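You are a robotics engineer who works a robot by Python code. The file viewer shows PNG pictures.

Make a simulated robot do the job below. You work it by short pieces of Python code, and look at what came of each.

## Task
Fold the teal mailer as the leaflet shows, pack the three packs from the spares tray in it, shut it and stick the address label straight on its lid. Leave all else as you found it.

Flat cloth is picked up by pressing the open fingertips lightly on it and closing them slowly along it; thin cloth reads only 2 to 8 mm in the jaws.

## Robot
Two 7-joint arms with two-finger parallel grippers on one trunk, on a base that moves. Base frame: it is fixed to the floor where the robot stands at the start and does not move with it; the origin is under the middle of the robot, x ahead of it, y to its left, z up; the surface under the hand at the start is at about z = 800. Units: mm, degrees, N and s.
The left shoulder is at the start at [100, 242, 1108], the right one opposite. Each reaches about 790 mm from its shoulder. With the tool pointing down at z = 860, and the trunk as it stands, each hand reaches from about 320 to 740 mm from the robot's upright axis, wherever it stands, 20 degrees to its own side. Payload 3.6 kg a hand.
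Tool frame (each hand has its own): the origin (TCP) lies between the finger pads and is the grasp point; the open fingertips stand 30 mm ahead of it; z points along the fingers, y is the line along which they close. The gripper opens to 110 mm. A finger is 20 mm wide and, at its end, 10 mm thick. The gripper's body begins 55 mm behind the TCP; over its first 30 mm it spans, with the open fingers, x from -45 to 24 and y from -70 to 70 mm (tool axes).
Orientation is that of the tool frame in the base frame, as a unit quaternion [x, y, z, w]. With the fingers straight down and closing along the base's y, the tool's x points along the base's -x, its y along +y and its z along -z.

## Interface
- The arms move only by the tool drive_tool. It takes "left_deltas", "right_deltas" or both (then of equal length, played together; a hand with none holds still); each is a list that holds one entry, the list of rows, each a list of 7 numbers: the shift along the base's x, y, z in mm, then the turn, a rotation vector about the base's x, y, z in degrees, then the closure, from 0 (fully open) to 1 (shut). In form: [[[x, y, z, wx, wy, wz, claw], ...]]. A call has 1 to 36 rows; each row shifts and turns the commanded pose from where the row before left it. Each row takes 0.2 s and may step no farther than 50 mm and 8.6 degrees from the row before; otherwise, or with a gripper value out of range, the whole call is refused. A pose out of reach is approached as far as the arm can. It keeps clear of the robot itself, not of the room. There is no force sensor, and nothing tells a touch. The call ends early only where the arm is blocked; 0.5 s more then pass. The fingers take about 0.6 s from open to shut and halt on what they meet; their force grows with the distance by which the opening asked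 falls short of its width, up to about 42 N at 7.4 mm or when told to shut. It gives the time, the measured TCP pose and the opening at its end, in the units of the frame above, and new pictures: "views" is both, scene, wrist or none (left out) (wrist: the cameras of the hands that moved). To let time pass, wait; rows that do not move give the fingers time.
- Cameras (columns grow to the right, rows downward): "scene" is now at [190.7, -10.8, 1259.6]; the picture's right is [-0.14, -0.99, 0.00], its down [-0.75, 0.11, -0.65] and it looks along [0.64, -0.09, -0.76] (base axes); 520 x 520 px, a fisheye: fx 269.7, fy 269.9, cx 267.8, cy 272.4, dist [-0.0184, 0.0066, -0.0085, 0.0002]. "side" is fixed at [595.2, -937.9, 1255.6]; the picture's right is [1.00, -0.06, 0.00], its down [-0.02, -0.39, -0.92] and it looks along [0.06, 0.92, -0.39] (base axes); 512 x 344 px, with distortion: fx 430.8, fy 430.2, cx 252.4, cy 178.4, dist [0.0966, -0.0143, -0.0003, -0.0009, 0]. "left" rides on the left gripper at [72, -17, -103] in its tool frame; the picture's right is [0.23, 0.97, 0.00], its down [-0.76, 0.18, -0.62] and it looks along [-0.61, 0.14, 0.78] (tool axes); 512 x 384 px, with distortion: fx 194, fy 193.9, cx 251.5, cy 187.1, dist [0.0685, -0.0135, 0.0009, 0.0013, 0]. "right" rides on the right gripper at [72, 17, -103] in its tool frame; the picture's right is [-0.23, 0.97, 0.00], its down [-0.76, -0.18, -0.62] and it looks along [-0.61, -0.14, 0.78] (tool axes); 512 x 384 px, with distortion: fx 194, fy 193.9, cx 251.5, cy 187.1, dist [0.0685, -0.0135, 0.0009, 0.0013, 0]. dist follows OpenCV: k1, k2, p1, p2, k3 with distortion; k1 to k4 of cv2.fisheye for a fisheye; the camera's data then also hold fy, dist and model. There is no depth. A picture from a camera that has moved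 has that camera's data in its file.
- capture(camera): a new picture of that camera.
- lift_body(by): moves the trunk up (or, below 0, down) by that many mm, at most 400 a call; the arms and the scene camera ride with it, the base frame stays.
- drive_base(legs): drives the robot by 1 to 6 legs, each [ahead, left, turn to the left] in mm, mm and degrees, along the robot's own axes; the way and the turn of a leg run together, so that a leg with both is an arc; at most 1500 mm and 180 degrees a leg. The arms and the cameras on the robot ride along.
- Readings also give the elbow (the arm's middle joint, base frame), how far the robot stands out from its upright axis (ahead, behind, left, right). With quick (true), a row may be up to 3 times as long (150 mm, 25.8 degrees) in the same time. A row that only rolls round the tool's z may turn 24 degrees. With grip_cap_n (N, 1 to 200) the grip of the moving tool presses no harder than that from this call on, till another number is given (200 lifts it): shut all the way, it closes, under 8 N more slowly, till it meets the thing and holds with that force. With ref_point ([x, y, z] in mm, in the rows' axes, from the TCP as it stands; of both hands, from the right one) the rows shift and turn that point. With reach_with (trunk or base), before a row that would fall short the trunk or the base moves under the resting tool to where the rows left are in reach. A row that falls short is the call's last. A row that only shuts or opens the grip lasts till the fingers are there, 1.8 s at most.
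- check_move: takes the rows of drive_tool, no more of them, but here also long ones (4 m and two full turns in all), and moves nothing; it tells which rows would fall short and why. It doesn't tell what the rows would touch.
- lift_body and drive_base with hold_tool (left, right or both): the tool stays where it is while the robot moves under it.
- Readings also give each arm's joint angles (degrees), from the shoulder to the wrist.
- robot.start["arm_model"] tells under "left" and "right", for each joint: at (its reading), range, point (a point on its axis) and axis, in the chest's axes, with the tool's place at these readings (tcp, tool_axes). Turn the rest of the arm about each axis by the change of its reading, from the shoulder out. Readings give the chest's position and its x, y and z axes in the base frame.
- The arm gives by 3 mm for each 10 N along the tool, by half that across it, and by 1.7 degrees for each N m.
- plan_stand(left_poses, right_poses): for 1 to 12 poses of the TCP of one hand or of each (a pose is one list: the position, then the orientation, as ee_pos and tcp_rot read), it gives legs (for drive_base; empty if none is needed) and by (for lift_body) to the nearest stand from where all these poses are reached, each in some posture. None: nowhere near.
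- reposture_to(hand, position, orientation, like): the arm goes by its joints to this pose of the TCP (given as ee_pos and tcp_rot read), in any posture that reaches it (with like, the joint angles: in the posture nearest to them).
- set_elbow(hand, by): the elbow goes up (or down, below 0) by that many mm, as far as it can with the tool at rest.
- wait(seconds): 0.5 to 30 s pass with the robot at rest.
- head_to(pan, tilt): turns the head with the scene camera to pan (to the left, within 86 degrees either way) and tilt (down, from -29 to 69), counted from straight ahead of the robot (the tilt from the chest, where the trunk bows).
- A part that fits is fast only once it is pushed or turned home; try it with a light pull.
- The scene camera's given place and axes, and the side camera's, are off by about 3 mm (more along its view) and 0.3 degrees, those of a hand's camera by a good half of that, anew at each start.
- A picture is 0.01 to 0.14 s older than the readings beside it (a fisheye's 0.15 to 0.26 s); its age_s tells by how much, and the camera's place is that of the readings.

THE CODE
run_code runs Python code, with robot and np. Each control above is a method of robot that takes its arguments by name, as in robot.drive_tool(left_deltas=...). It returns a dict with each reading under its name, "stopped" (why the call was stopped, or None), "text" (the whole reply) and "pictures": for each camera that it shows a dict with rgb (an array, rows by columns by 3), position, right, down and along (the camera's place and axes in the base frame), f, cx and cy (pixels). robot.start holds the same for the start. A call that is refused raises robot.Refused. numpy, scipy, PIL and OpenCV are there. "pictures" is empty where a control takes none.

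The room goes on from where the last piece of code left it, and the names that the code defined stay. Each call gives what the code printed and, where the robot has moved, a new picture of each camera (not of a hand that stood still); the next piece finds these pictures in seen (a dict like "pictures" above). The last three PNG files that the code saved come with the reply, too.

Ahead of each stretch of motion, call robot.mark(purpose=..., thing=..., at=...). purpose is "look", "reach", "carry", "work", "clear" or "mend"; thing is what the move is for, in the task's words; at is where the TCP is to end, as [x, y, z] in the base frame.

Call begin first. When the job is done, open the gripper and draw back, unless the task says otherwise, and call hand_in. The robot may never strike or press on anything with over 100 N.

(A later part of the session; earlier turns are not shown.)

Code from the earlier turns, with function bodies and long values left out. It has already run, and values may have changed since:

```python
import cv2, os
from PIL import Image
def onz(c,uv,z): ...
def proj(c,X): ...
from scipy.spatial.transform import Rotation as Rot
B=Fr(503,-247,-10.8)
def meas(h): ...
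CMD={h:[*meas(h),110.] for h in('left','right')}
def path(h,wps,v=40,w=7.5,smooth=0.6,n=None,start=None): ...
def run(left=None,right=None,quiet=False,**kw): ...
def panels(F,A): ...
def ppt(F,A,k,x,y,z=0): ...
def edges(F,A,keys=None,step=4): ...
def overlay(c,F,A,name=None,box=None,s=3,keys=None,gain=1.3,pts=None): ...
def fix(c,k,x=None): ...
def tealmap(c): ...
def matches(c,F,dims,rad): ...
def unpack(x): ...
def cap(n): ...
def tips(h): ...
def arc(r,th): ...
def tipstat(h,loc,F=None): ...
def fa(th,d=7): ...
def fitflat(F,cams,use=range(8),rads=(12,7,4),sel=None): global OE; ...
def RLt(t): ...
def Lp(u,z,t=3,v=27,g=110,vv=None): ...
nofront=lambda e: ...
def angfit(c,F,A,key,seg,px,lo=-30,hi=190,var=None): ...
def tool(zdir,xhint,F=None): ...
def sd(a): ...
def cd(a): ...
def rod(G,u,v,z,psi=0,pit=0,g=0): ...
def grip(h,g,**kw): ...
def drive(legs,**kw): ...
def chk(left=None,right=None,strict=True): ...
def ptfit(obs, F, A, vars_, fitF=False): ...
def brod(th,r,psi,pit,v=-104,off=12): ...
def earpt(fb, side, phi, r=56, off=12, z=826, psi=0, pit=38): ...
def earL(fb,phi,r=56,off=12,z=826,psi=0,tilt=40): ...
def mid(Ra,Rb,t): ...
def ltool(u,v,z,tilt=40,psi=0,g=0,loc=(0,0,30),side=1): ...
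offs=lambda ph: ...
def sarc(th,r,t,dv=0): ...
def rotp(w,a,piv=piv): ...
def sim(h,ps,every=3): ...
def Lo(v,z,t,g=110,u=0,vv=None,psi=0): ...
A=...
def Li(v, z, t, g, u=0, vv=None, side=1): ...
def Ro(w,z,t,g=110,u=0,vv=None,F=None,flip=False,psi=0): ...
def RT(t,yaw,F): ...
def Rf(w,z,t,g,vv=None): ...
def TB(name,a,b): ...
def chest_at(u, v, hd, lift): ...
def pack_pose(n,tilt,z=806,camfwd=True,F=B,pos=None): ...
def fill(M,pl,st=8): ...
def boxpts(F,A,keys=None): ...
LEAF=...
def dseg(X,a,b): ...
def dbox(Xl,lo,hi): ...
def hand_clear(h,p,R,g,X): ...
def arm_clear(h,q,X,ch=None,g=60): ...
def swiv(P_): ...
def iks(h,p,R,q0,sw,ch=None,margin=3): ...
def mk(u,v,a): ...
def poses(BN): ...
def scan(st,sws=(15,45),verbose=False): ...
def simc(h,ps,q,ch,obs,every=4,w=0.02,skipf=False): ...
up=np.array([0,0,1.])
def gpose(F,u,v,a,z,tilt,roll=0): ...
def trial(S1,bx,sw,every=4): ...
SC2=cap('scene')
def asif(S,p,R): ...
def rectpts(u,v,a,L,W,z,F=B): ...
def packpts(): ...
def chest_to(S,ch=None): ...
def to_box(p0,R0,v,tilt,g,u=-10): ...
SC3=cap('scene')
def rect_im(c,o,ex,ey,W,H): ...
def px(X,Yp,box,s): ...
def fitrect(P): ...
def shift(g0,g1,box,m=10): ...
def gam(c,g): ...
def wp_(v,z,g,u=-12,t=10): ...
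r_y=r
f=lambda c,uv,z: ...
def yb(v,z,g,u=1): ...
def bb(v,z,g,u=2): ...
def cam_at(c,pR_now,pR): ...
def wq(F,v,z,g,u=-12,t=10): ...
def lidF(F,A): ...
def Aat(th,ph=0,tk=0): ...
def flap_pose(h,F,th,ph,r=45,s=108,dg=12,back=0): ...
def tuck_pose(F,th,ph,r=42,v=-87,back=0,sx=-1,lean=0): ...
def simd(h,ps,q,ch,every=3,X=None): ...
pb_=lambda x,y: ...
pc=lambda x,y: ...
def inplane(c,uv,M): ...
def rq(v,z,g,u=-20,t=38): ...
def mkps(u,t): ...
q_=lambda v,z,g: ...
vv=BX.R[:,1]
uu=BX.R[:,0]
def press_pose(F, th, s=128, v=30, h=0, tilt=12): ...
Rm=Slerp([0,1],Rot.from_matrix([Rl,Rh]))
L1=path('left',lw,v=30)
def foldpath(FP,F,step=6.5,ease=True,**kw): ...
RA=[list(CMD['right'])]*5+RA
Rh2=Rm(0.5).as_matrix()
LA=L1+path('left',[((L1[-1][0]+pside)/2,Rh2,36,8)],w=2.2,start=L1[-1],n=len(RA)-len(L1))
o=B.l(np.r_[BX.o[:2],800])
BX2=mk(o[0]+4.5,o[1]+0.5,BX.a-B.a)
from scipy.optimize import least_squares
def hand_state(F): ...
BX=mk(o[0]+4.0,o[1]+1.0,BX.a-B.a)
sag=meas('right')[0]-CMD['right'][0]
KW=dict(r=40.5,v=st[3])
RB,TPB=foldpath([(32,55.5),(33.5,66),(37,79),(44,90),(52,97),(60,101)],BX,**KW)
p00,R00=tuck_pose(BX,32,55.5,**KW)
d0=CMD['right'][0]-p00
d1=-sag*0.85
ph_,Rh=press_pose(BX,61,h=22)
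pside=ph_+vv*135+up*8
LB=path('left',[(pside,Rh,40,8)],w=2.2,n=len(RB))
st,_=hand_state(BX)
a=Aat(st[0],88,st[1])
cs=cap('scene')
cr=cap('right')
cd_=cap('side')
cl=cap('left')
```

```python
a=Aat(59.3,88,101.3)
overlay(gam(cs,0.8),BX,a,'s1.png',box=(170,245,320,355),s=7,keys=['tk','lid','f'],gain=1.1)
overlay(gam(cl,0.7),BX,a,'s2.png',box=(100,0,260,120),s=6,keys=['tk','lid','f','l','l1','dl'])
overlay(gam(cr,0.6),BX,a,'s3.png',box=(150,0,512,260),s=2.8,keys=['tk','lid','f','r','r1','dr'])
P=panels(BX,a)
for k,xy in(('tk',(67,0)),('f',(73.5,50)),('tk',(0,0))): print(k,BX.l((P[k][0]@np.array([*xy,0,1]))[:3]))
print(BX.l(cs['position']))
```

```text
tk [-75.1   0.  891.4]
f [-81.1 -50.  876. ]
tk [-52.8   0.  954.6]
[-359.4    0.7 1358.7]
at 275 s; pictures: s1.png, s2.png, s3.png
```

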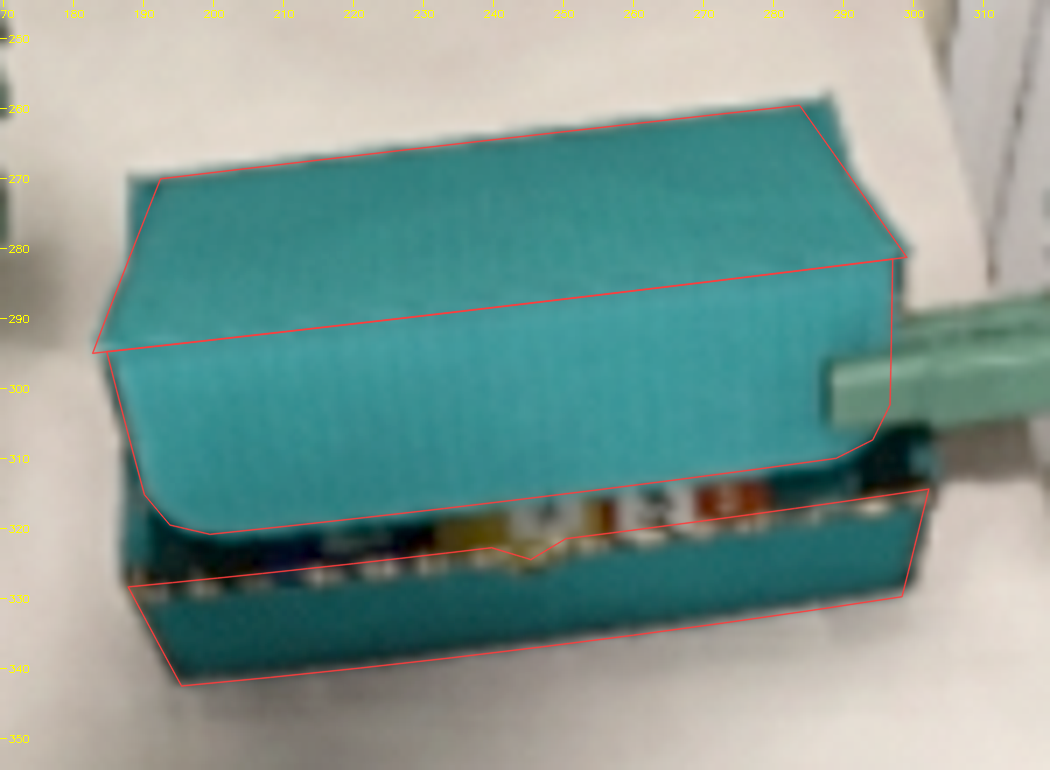

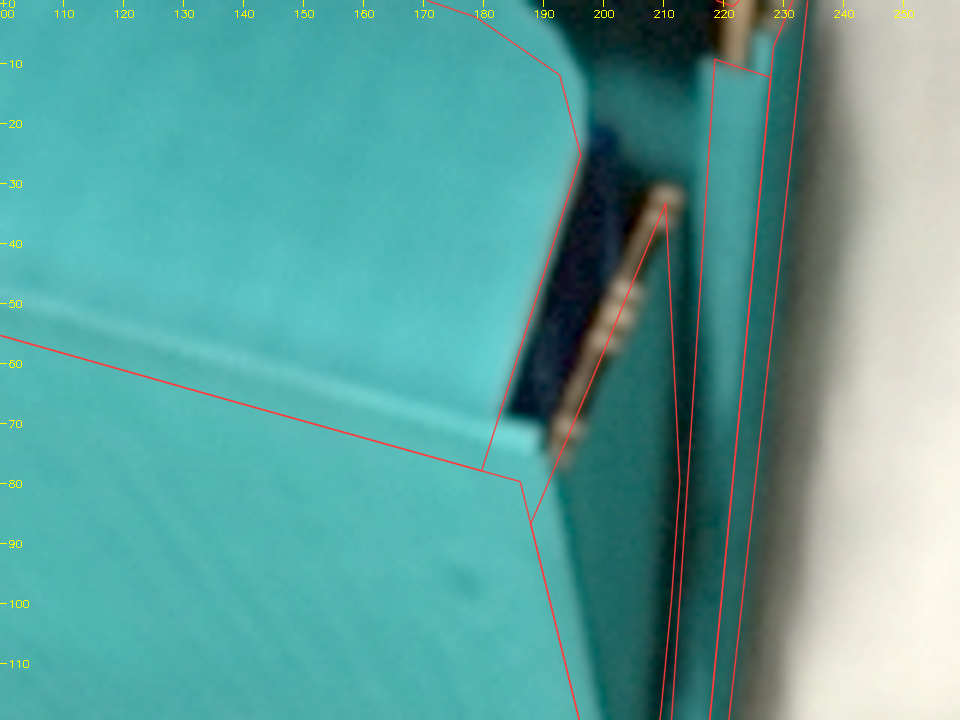

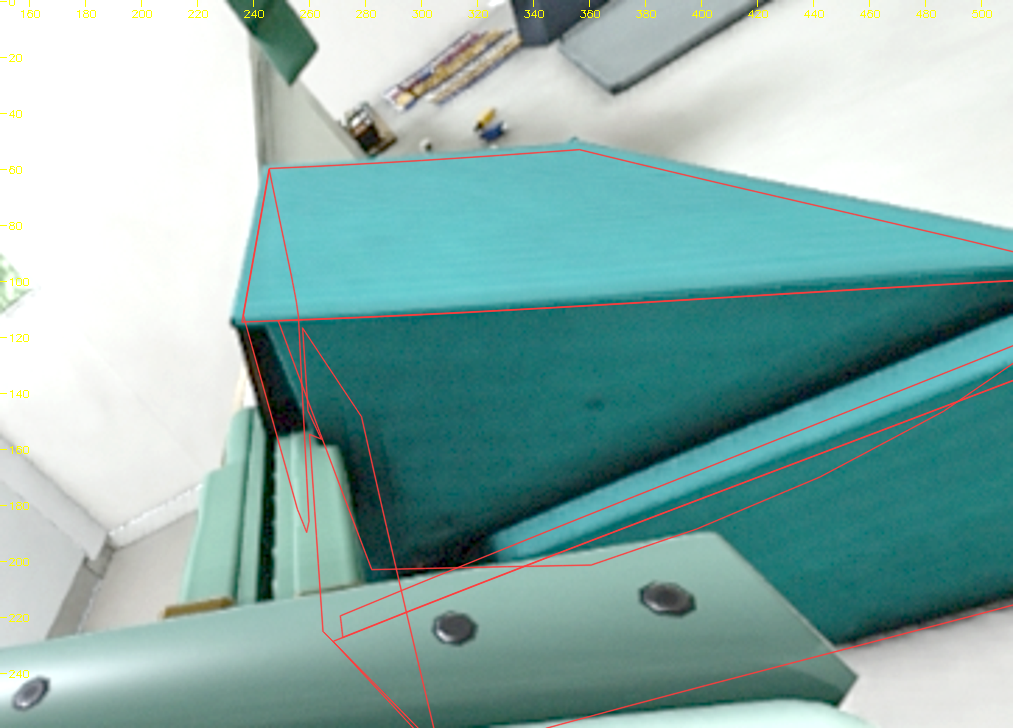

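```python
d1=CMD['right'][0]-tuck_pose(BX,59.3,101.3,**KW)[0];print(d1@BX.R)
pe,Re=press_pose(BX,68.5,h=1.0,v=20)
LC=path('left',[(ph_-vv*0+up*2,Rh,40,24),(pe,Re,40,12)],v=24)
n=len(LC);print(n)
ths=np.interp(np.arange(n),[0,1,n-4,n-1],[59.8,60.6,68.5,68.5])
RC=[[tuck_pose(BX,t,101.3,**KW)[0]+d1,tuck_pose(BX,t,101.3,**KW)[1],0] for t in ths]
for i in range(n):
    X=boxpts(BX,Aat(ths[i],88,101),['lid','tk'])
    print(i,round(ths[i],1),BX.l(LC[i][0]).round(),round(hand_clear('left',*LC[i],X)['fing']),BX.l(RC[i][0]).round())
chk(LC,RC)
robot.mark(purpose='work',thing='lid and tuck flap of the mailer',at=list(map(float,RC[-1][0])))
r=run(LC,RC)
a=Aat(68.5,88,101.3)
cs=cap('scene');cr=cap('right');cd_=cap('side');cl=cap('left')
overlay(gam(cs,0.8),BX,None,'s1.png',box=(170,245,320,355),s=7,gain=1.1)
overlay(gam(cl,0.7),BX,a,'s2.png',s=2,keys=['tk','lid','f'])
overlay(gam(cr,0.6),BX,a,'s3.png',box=(150,0,512,260),s=2.8,keys=['tk','lid','f','r','r1','dr'])
```

```text
[-1.4 -1.7  1. ]
11
0 59.8 [ -26.  156. 1002.] 31 [ -68. -118.  916.]
1 60.6 [ -26.  136. 1001.] 28 [ -69. -118.  914.]
2 61.9 [ -26.  113. 1000.] 31 [ -69. -118.  911.]
3 63.2 [-26.  90. 999.] 33 [ -70. -118.  907.]
4 64.6 [-26.  67. 998.] 35 [ -71. -118.  904.]
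5 65.9 [-26.  45. 997.] 37 [ -71. -118.  901.]
6 67.2 [-28.  31. 992.] 35 [ -72. -118.  897.]
7 68.5 [-33.  26. 983.] 28 [ -72. -118.  894.]
8 68.5 [-38.  23. 973.] 17 [ -72. -118.  894.]
9 68.5 [-43.  21. 965.] 7 [ -72. -118.  894.]
10 68.5 [-45.  20. 961.] 3 [ -72. -118.  894.]
check: 11 every row is in reach
left tcp(F) [ -23.1 -153.8  960.3] meas-cmd(F) [ 2.7 -1.7 -0.4] rot err [-0.3 -0.1  0.2] gap 39.0 q [ 110   10 -117  100  107  -75  113] elb [-115.  103. 1269.]
right tcp(F) [ -50.  -289.6  891.7] meas-cmd(F) [ 0.6  0.6 -2.2] rot err [-0.2  0.5 -0.1] gap 1.6 q [  40   44  -62   81  -43   70 -123] elb [-278. -607. 1014.]
t 277.4 base [-4.1, -320.9, -10.7] chest [38.6, -329.5, 1213.2] stopped None
at 277 s; pictures: scene, right, left, side, s1.png, s2.png, s3.png
```

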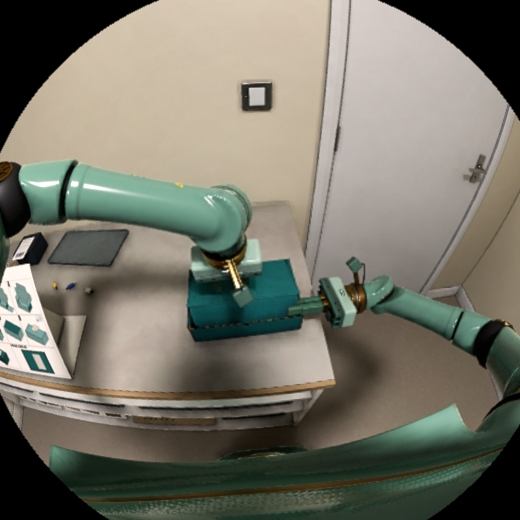

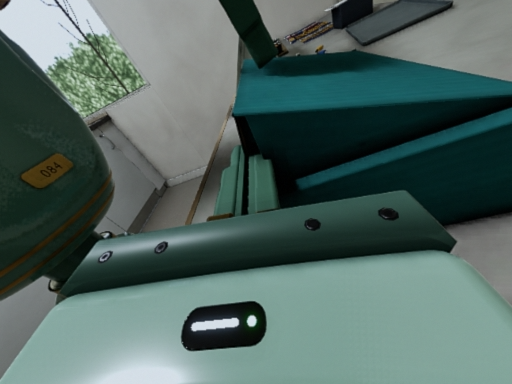

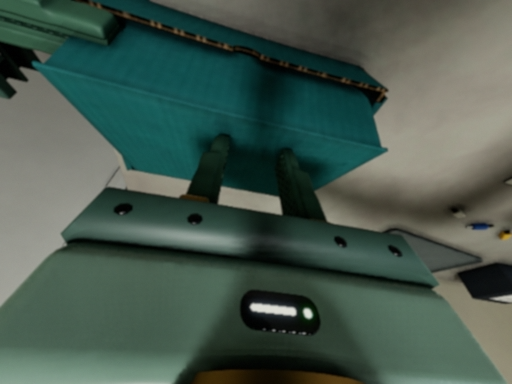

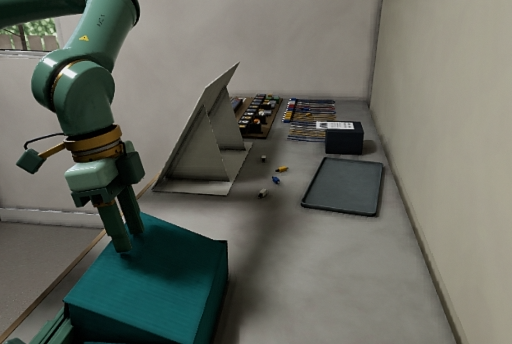

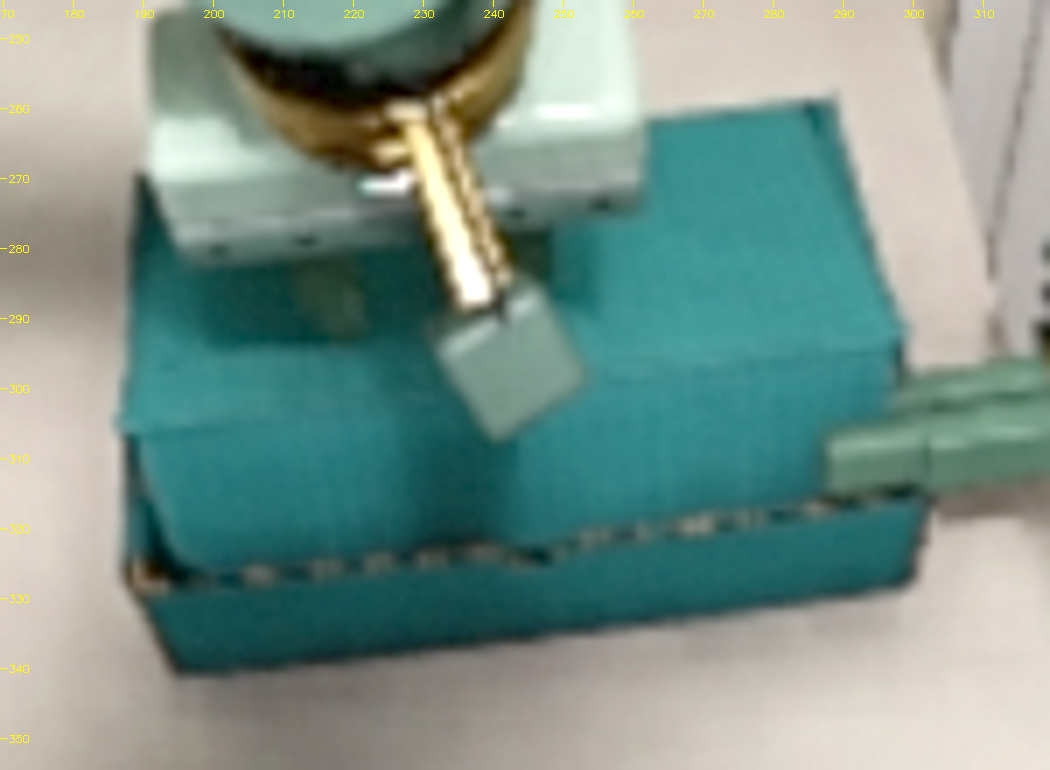

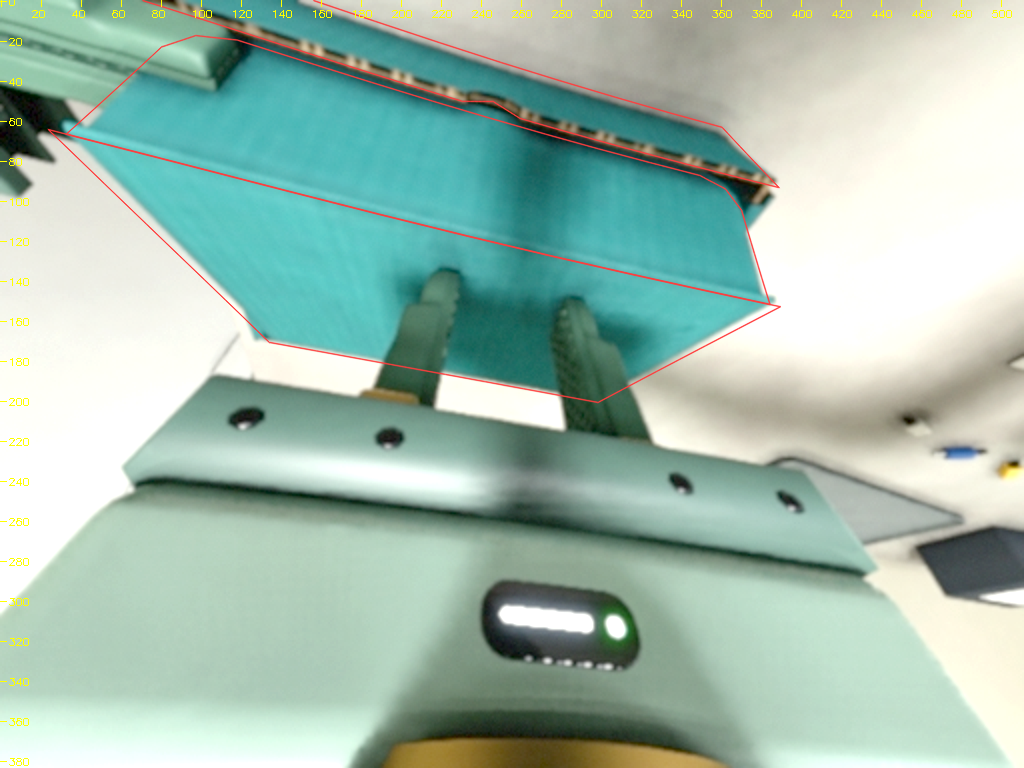

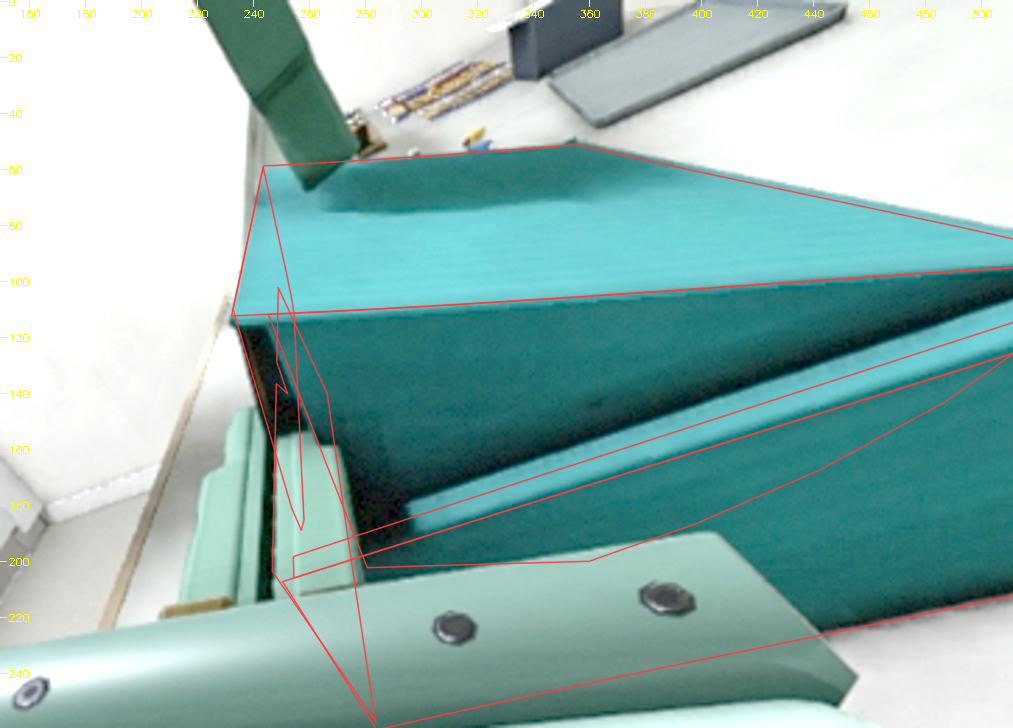

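```python
BX=mk(*(B.l(np.r_[BX.o[:2],800])[:2]+[2,0]),BX.a-B.a)
pr,Rr,_=CMD['right']
M=panels(BX,Aat(68.5,88,101))['tk'][0];nout=M[:3,2]*np.sign(-(M[:3,2]@uu))
print(nout@BX.R)
p1=pr+nout*3.5+up*1.5
RD_=[[pr+nout*1.5+up*0.7,Rr,6],[p1,Rr,10],[p1,Rr,10],[p1,Rr,10]]
RD_+=path('right',[(p1-vv*45+up*2,Rr,10,16),(p1-vv*75+up*25,Rr,26,20)],start=RD_[-1])
dl_=np.array(CMD['left'][0])-meas('left')[0];dl_[2]=0
ths=[68.8,69.5,70,70,70,70,70.3,71.5,74,77,80,83,85.5,87.5,89,90,90.7,91]
LD=[]
for i,t in enumerate(ths):
    p,R=press_pose(BX,t,v=20,h=0);LD.append([p+(CMD['left'][0]-press_pose(BX,68.5,v=20,h=1)[0])*[1,1,0],R,40])
for i in range(len(LD)): print(i,ths[i],BX.l(LD[i][0]).round(1),BX.l(RD_[min(i,len(RD_)-1)][0]).round(1))
chk(LD,RD_)
robot.mark(purpose='work',thing='lid of the mailer',at=list(map(float,LD[-1][0])))
r=run(LD,RD_)
a=Aat(90,90,90)
cs=cap('scene');cr=cap('right');cd_=cap('side');cl=cap('left')
overlay(gam(cs,0.8),BX,None,'s1.png',box=(170,245,320,355),s=7,gain=1.1)
overlay(gam(cl,0.7),BX,None,'s2.png',s=2,keys=['tk','lid','f'])
overlay(gam(cr,0.6),BX,a,'s3.png',box=(150,0,512,260),s=2.8,keys=['lid','f','r','r1'])
```

```text
[-1.  -0.   0.2]
0 68.8 [-47.2  20.  959.1] [ -75.6 -117.5  894.8]
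1 69.5 [-47.9  20.  957.6] [ -77.6 -117.5  896. ]
2 70 [-48.3  20.  956.5] [ -77.6 -117.5  896. ]
3 70 [-48.3  20.  956.5] [ -77.6 -117.5  896. ]
4 70 [-48.3  20.  956.5] [ -77.6 -122.8  896.2]
5 70 [-48.3  20.  956.5] [ -77.6 -134.3  896.8]
6 70.3 [-48.6  20.  955.8] [ -77.6 -148.1  897.6]
7 71.5 [-49.7  20.  953.2] [ -77.6 -162.2  900.6]
8 74 [-51.7  20.  947.6] [ -77.6 -175.9  908.5]
9 77 [-53.8  20.  940.7] [ -77.6 -187.4  917. ]
10 80 [-55.5  20.  933.7] [ -77.6 -192.5  921. ]
11 83 [-56.9  20.  926.7] [ -77.6 -192.5  921. ]
12 85.5 [-57.7  20.  920.7] [ -77.6 -192.5  921. ]
13 87.5 [-58.1  20.  915.9] [ -77.6 -192.5  921. ]
14 89 [-58.3  20.  912.3] [ -77.6 -192.5  921. ]
15 90 [-58.4  20.  909.9] [ -77.6 -192.5  921. ]
16 90.7 [-58.4  20.  908.2] [ -77.6 -192.5  921. ]
17 91 [-58.4  20.  907.5] [ -77.6 -192.5  921. ]
check: 18 every row is in reach
left tcp(F) [ -34.9 -154.1  907.8] meas-cmd(F) [ 2.7 -1.7  0.3] rot err [-0.   0.   0.1] gap 39.1 q [ 104    9 -120  100   98  -72  117] elb [-110.   96. 1232.]
right tcp(F) [ -52.8 -363.3  918.4] meas-cmd(F) [-0.1  1.9 -2.6] rot err [-0.   0.1  0.1] gap 25.5 q [  39   53  -59   82  -43   80 -127] elb [-296. -641. 1042.]
t 281.2 base [-4.1, -320.9, -10.7] chest [38.6, -329.5, 1213.2] stopped None
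at 281 s; pictures: scene, right, left, side, s1.png, s2.png, s3.png
```

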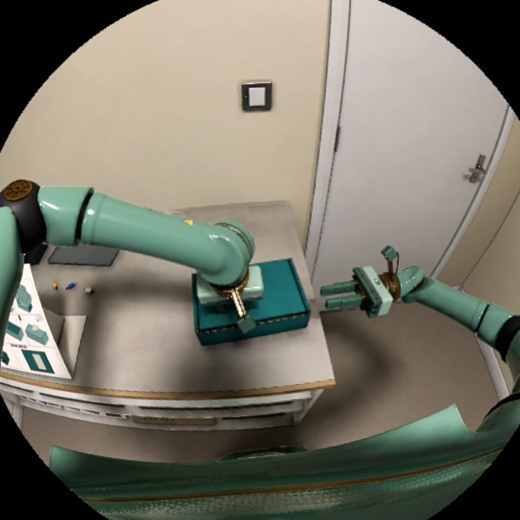

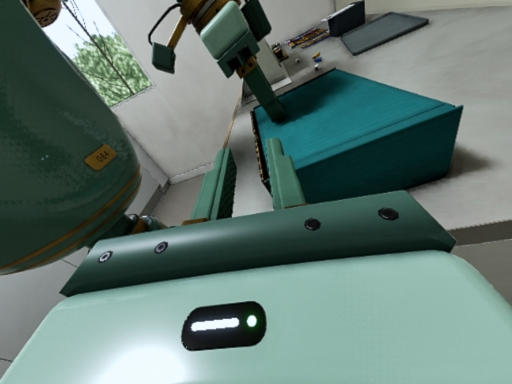

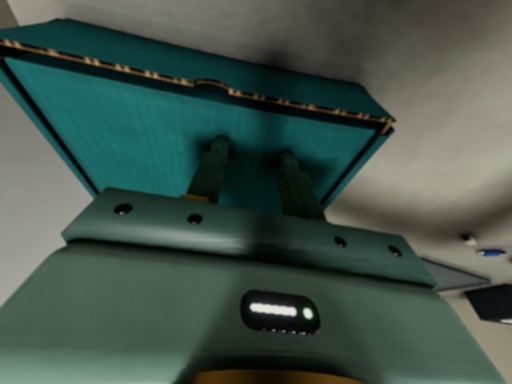

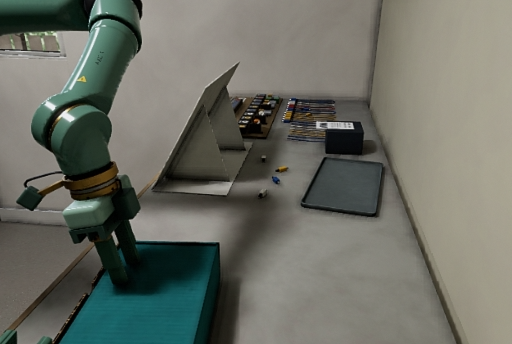

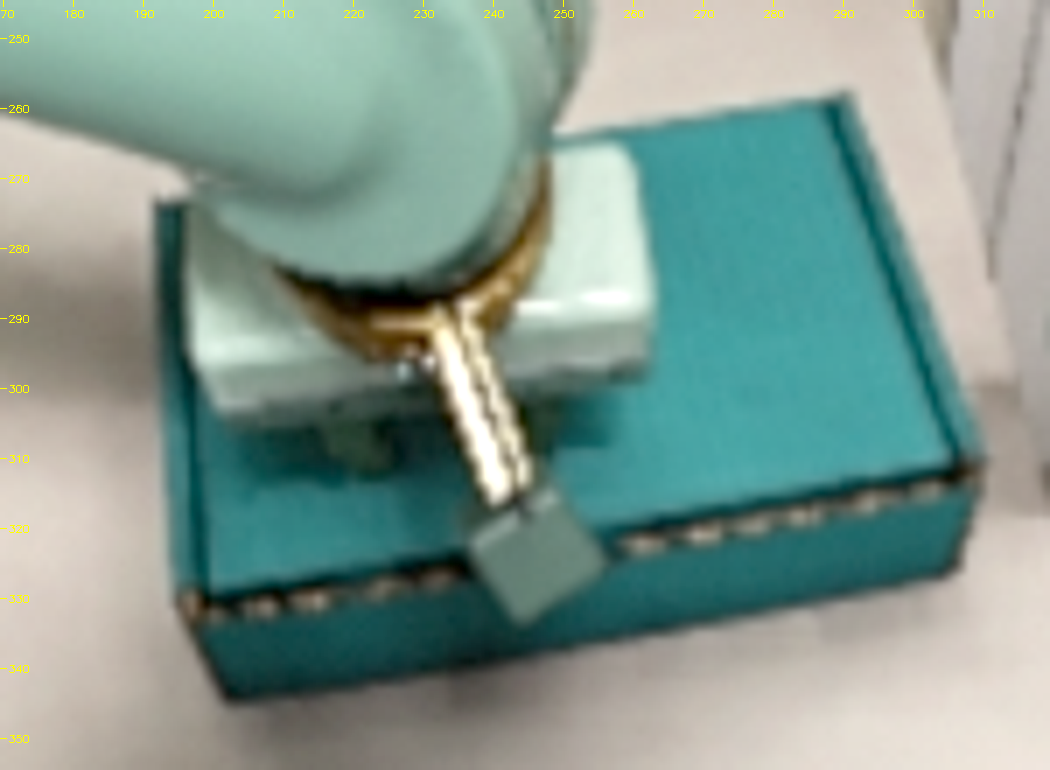

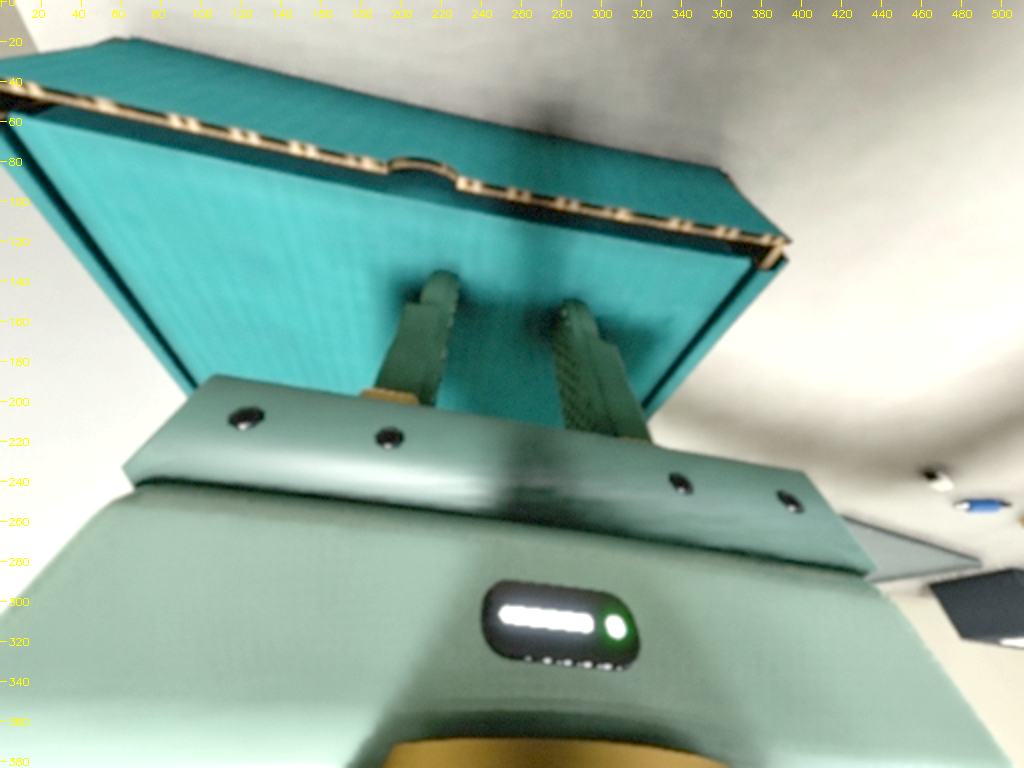

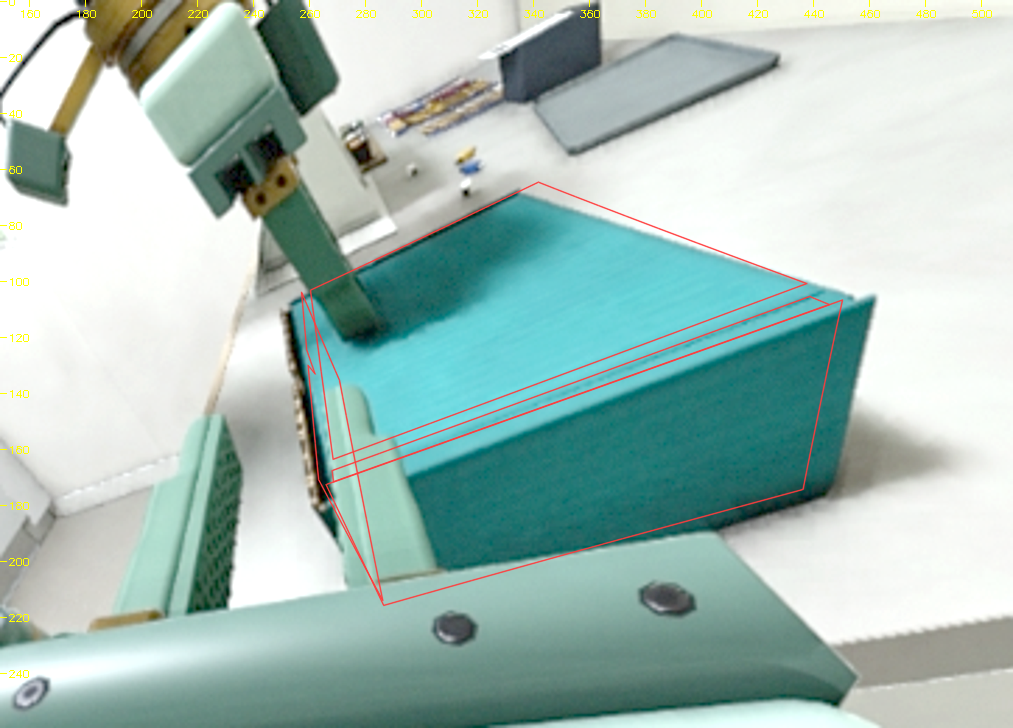

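```python
bx=(170,245,320,355)
a=Aat(90,90,90)
obs=[(cs,'f',(0,120.5),px(958,572,bx,7)),(cs,'f',(0,-120.5),px(228,701,bx,7)),(cs,'f',(73.5,120.5),px(978,477,bx,7)),(cs,'f',(73.5,-120.5),px(181,612,bx,7)),
     (cs,'b',(74.5,120.5),px(158,203,bx,7)),(cs,'b',(74.5,-120.5),px(845,95,bx,7))]
G,A2=ptfit(obs,BX,a,['f'],True)
print(B.l(np.r_[G.o[:2],800]),G.a-B.a)
overlay(gam(cs,0.8),G,A2,'s1.png',box=bx,s=7,gain=1.1,keys=['lid','f','l1','r1'])
overlay(gam(cl,0.7),G,A2,'s2.png',s=2,keys=['lid','f','l1','r1'])
overlay(gam(cr,0.6),G,A2,'s3.png',box=(230,30,480,230),s=4,keys=['lid','f','r','r1'])
```

```text
{'f': 86.5} [ -6.5 -11.9   3. ] res [-1.6  0.9  0.6  0.5  0.4 -0.3  0.5  0.1  0.3 -0.7 -0.2 -0.4]
[  17.  -184.1  800. ] 4.1699381933392985
at 281 s; pictures: s1.png, s2.png, s3.png
```

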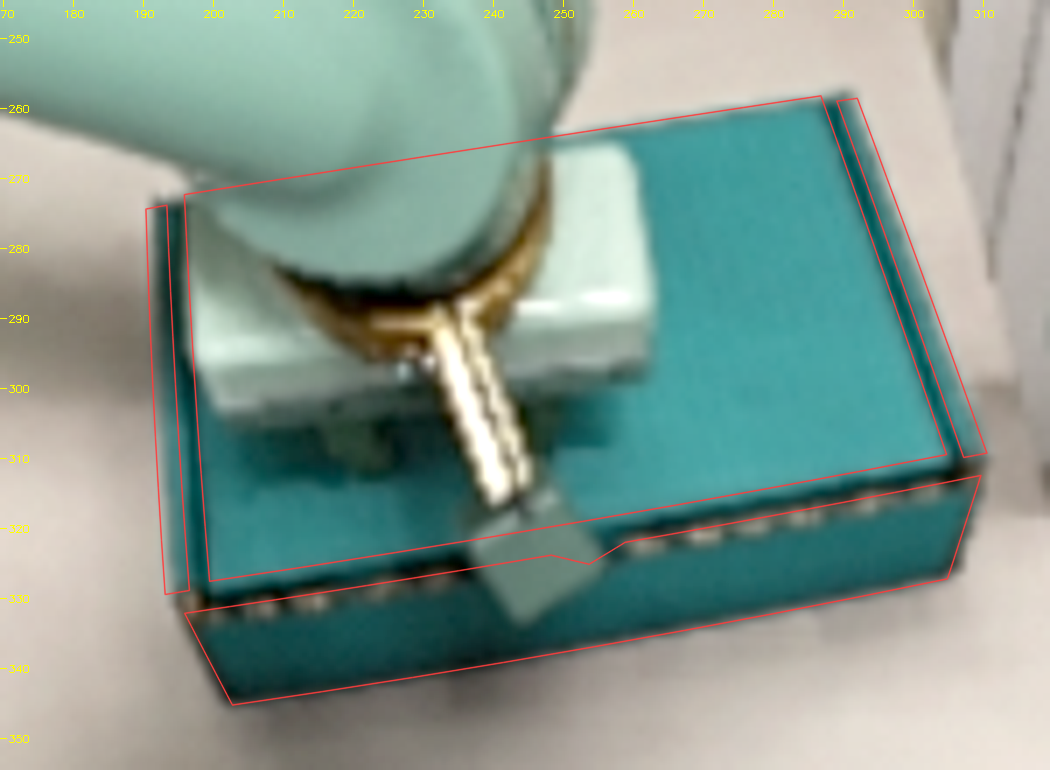

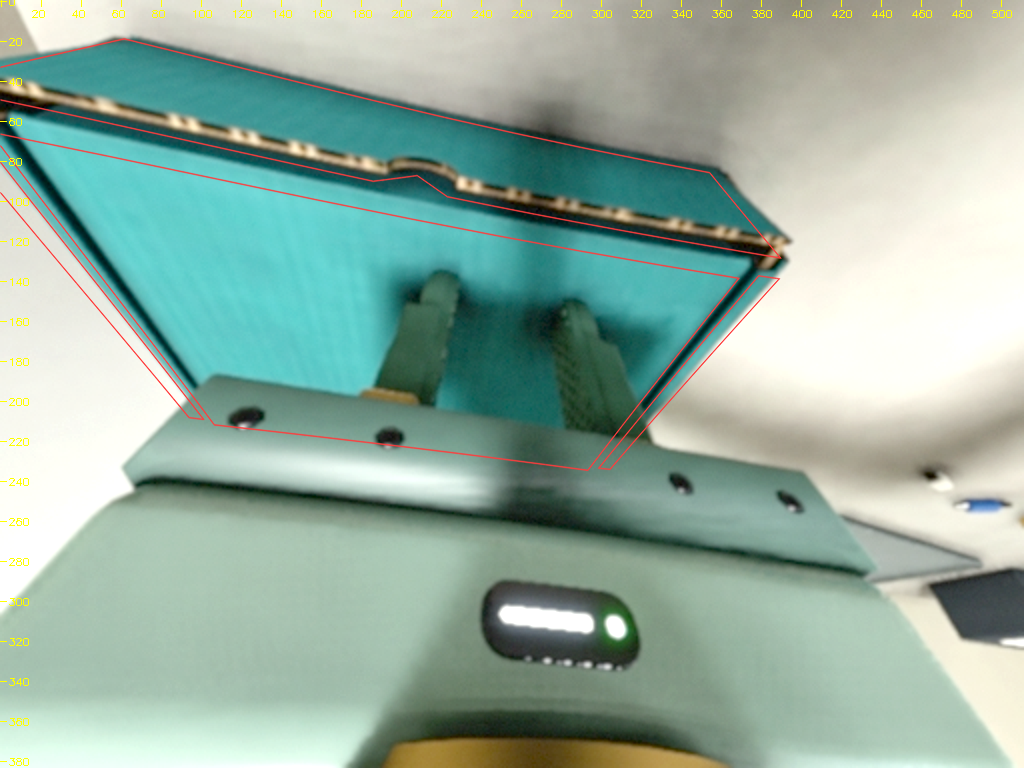

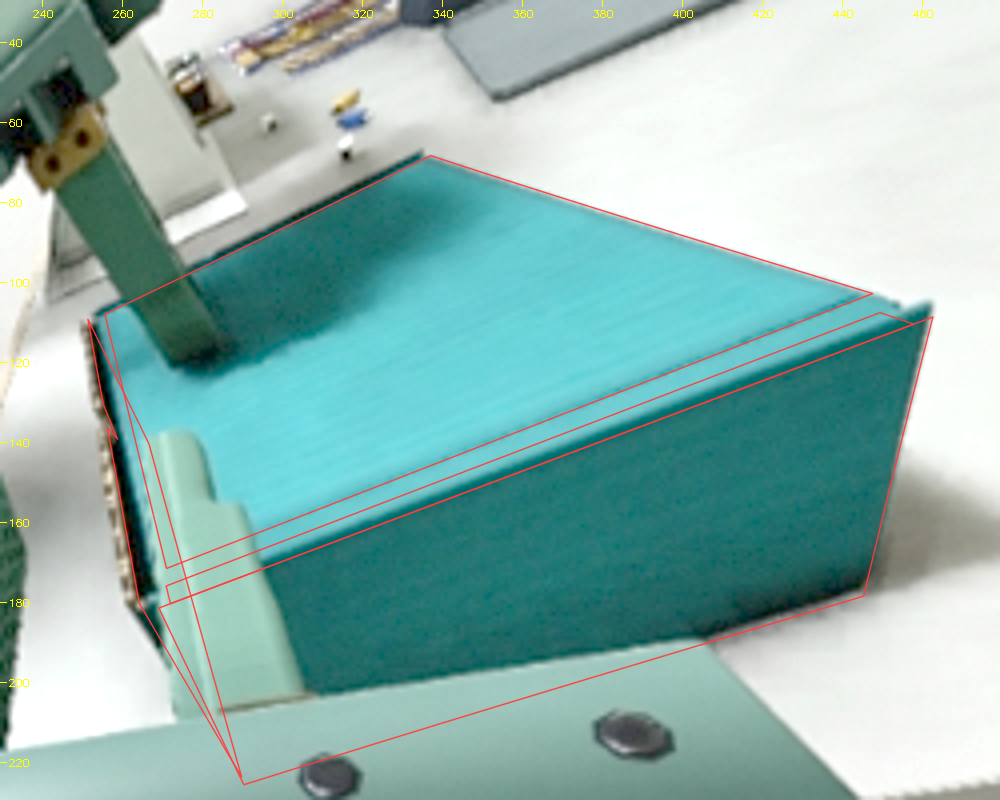

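```python
BX=G;A['f']=86.5
for n in ['SC2','SD2','SC3','r_y']:
    c=globals()[n];print(n,c['rgb'].shape,B.l(c['position']).round(),proj(c,B.w([300,670,875])).round())
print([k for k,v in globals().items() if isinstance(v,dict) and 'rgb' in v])
def around(c,X,w=40,h=30):
    u,v=proj(c,X)[0];return (int(u-w),int(v-h),int(u+w),int(v+h))
Lc=B.w([300,670,865])
ims=[]
for c in (SC2,SC3,cd_,r_y):
    b=around(c,Lc);print(b);ims.append(overlay(c,BX,None,None,box=b,s=8,gain=1.0))
Image.fromarray(np.vstack([np.hstack(ims[:2]),np.hstack(ims[2:])])).save('s1.png')
Image.fromarray(SC3['rgb']).resize((1040,1040),Image.BICUBIC).save('s2.png')
Image.fromarray(r_y['rgb']).resize((1024,768),Image.BICUBIC).save('s3.png')
```

```text
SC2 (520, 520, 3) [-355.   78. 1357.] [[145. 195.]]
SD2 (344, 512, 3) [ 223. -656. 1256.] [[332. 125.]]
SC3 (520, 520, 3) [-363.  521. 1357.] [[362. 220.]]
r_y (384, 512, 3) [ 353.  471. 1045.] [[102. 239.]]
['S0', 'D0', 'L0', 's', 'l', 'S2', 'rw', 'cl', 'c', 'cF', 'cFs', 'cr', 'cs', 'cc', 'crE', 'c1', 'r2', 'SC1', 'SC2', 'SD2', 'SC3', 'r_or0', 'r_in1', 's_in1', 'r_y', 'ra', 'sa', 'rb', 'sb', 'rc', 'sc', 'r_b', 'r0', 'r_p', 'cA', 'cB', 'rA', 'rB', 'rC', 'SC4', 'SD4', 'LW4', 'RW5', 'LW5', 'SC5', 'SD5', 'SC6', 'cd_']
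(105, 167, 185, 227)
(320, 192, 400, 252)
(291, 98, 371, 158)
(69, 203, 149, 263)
at 281 s; pictures: s1.png, s2.png, s3.png
```

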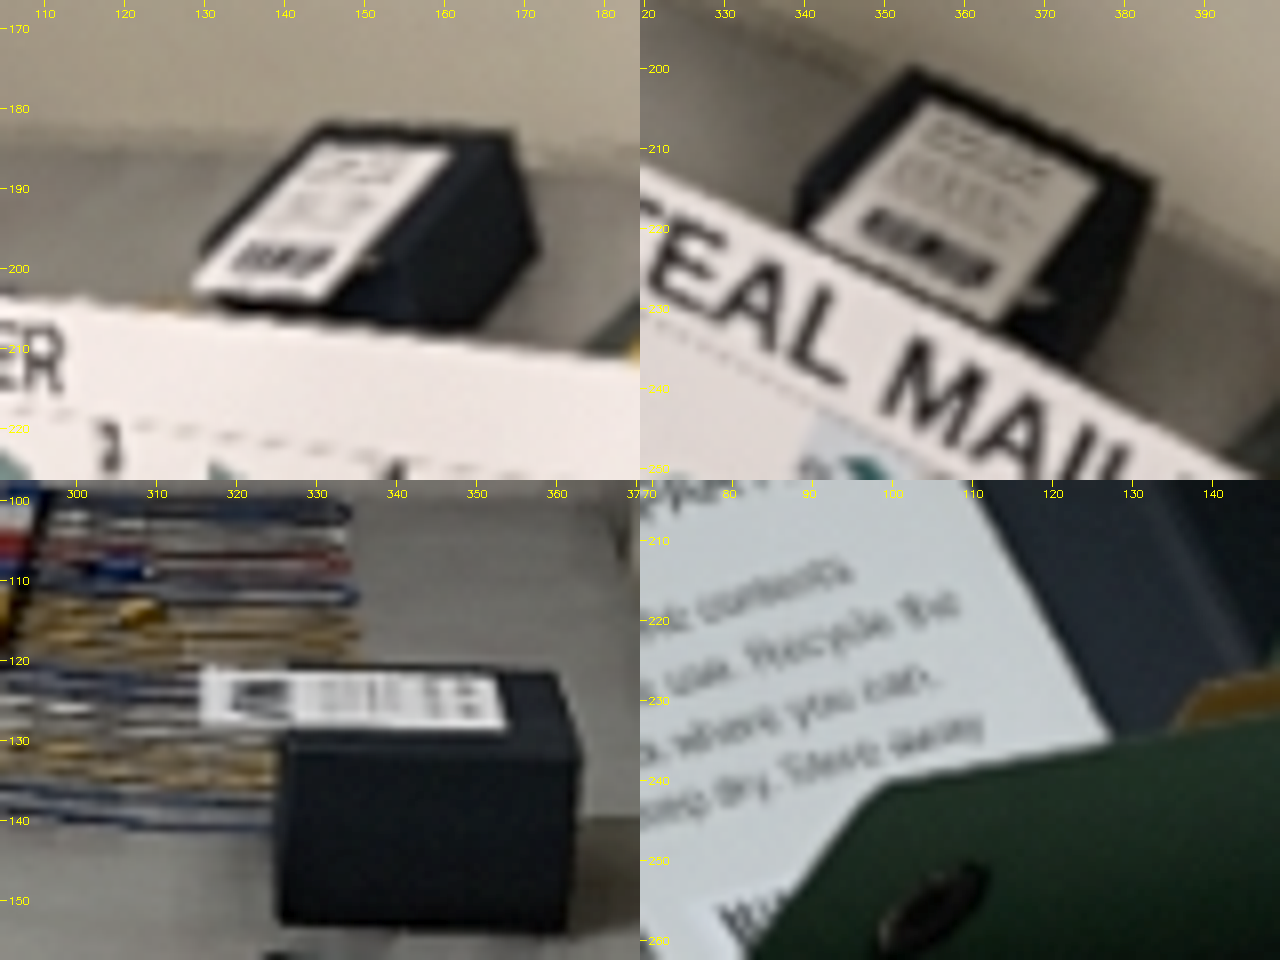

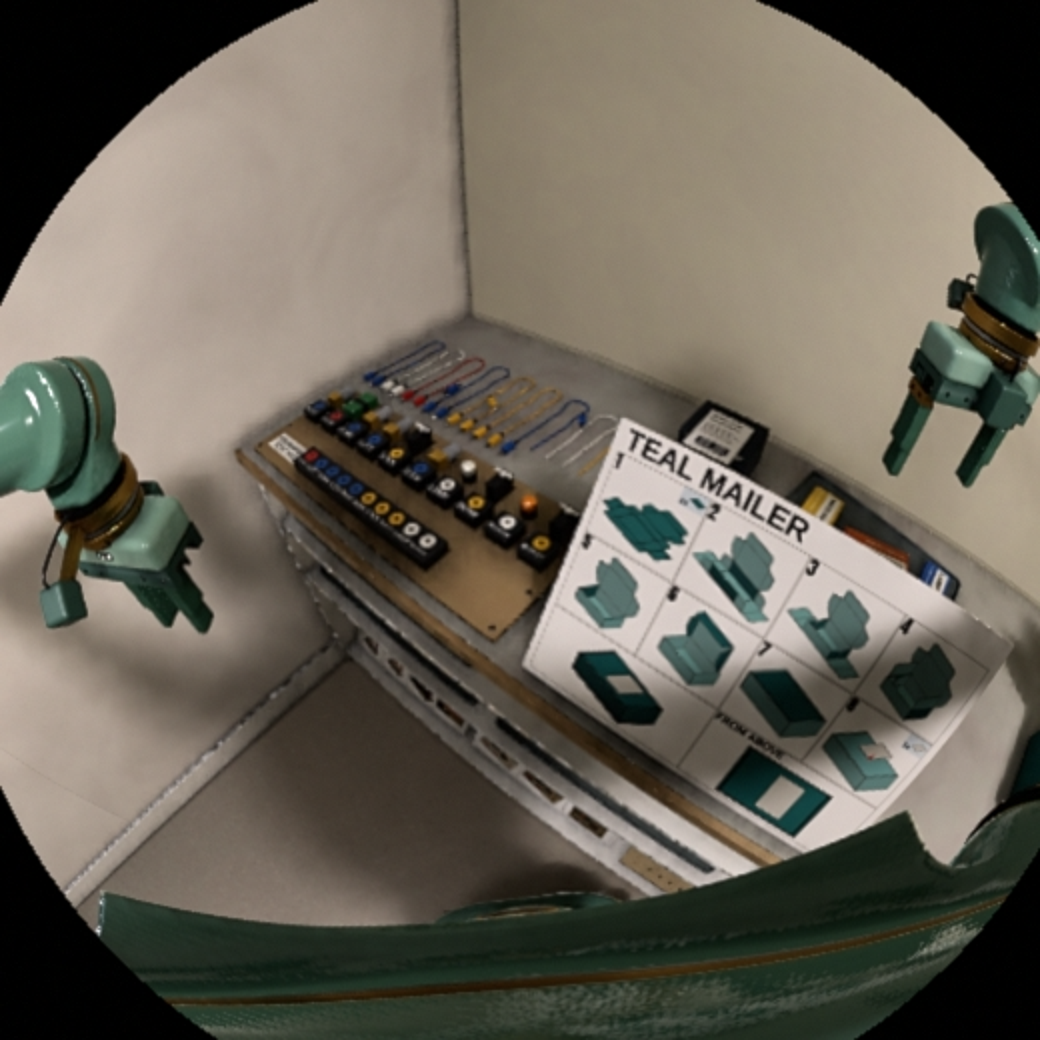

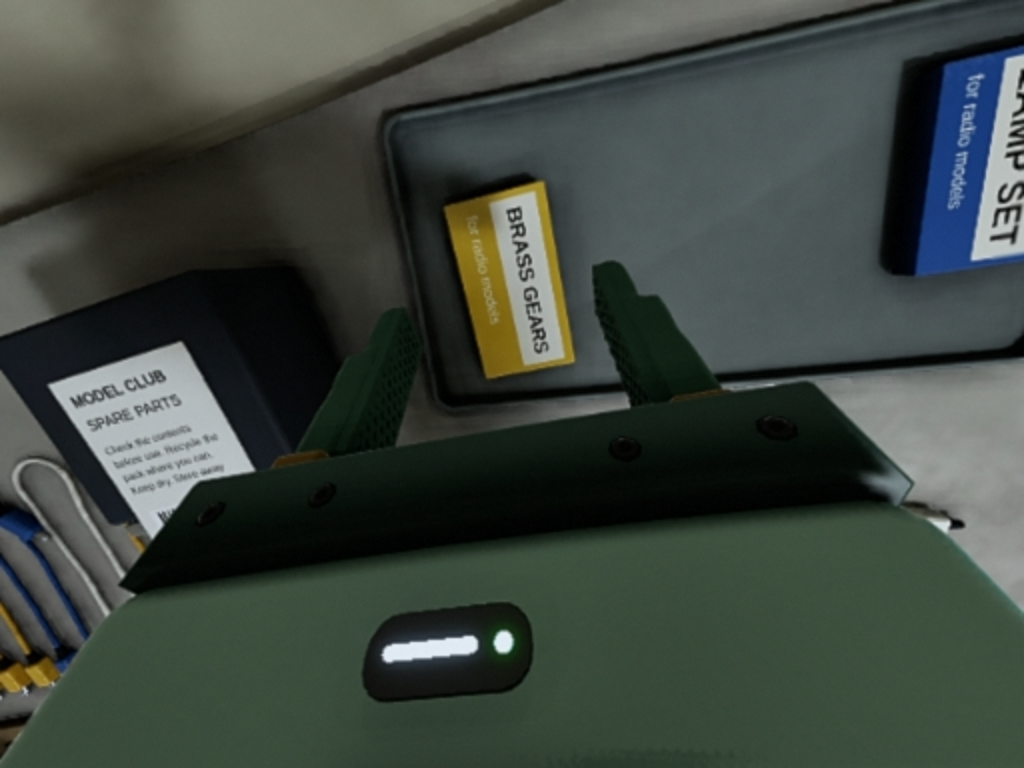

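```python
b1=(105,167,185,227);b2=(320,192,400,252);b3=(291,98,371,158)
# corners: far-left, far-right, near-right, near-left
LO=[(SC2,0,px(320,143,b1,8)),(SC2,1,px(452,149,b1,8)),(SC2,2,px(325,298,b1,8)),(SC2,3,px(192,289,b1,8)),
    (SC3,0,px(926-640,99,b2,8)),(SC3,1,px(1102-640,184,b2,8)),(SC3,2,px(998-640,324,b2,8)),(SC3,3,px(811-640,232,b2,8)),
    (cd_,0,px(497,675-480,b3,8)),(cd_,1,px(509,730-480,b3,8)),(cd_,2,px(202,726-480,b3,8)),(cd_,3,px(199,672-480,b3,8)),
    (r_y,0,(48/2,384/2)),(r_y,1,(181/2,341/2))]
def labpts(x):
    u,v,z,a,Ln,W=x[:6];F=mk(u,v,a)
    return np.array([F.w([Ln/2,W/2,z]),F.w([Ln/2,-W/2,z]),F.w([-Ln/2,-W/2,z]),F.w([-Ln/2,W/2,z])])
def res(x): 
    P=labpts(x);return np.concatenate([(proj(c,P[i])[0]-p)*(0.5 if c is r_y else 1) for c,i,p in LO])
s=least_squares(res,[305,670,875,0,120,76]);print(s.x.round(1),s.fun.round(1));LAB=s.x
print([B.l(p).round(1) for p in labpts(LAB)])
fB=lambda c,uv,z:B.l(np.ravel(onz(c,np.array(uv,float),z))).round()
print('block',[fB(cd_,px(*p,b3,8),z) for p,z in(((279,927-480),800),((566,934-480),800),((277,750-480),LAB[2]),((580,757-480),LAB[2]),((557,672-480),LAB[2]))])
print('tray',[fB(cd_,p,808) for p in((301,205),(378,214),(383,163),(325,158))])
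print('plugs',[fB(cd_,p,806) for p in((263,193),(276,180),(282,169),(263,158))])
print('stand',[fB(cd_,p,800) for p in((227,195),(252,142),(152,192))])
print('board',[fB(SC3,(x/2,y/2),805) for x,y in((495,638),(258,448),(560,575),(335,388))])
print('parts',[fB(SC3,(x/2,y/2),830) for x,y in((540,545),(568,515),(528,503),(500,480))])
print(LEAF.shape,B.l(LEAF).min(0),B.l(LEAF).max(0))
# rectify leaflet
c=SC3
src=np.array([(622,418),(1012,648),(800,850),(524,663)])/2
TL=B.w([8,700,1062]);TR=B.w([-4,282,1064]);BLf=B.w([-151,704,803])
gx,gy=np.meshgrid(np.linspace(0,1,1260),np.linspace(0.45,1,500))
Xw=TL+gx[...,None]*(TR-TL)+gy[...,None]*(BLf-TL)
ims=[]
for c in(SC2,SC3):
    uv=proj(c,Xw.reshape(-1,3)).reshape(500,1260,2).astype(np.float32)
    ims.append(cv2.remap(c['rgb'],uv[...,0],uv[...,1],cv2.INTER_CUBIC))
Image.fromarray(np.vstack(ims)).save('s1.png')
```

```text
[310.3 679.9 873.6   0.4 115.4  77.7] [-0.5  0.4 -0.6  0.2 -0.7 -0.4 -0.9 -0.3  0.4  0.7 -0.3 -0.   0.1  0.6  0.1  0.8 -0.1 -0.3  0.6 -0.1  0.5 -0.7  0.6 -0.8  0.1  0.1  0.4 -0.7]
[array([367.7, 719.2, 873.6]), array([368.2, 641.5, 873.6]), array([252.9, 640.7, 873.6]), array([252.3, 718.4, 873.6])]
block [array([285., 614., 800.]), array([393., 619., 800.]), array([279., 605., 874.]), array([389., 608., 874.]), array([392., 723., 874.])]
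tray [array([219., 236., 808.]), array([387., 214., 808.]), array([443., 531., 808.]), array([282., 552., 808.])]
plugs [array([126., 293., 806.]), array([151., 377., 806.]), array([162., 456., 806.]), array([100., 536., 806.])]
stand [array([ 38., 284., 800.]), array([ 46., 697., 800.]), array([-150.,  278.,  800.])]
board [array([-134.,  753.,  805.]), array([-117., 1336.,  805.]), array([-11., 747., 805.]), array([  87., 1364.,  805.])]
parts [array([ -4., 786., 830.]), array([ 62., 788., 830.]), array([ 46., 845., 830.]), array([ 58., 905., 830.])]
(1308, 3) [-152.  280.  800.] [  35.  697. 1068.]
at 281 s; pictures: s1.png
```

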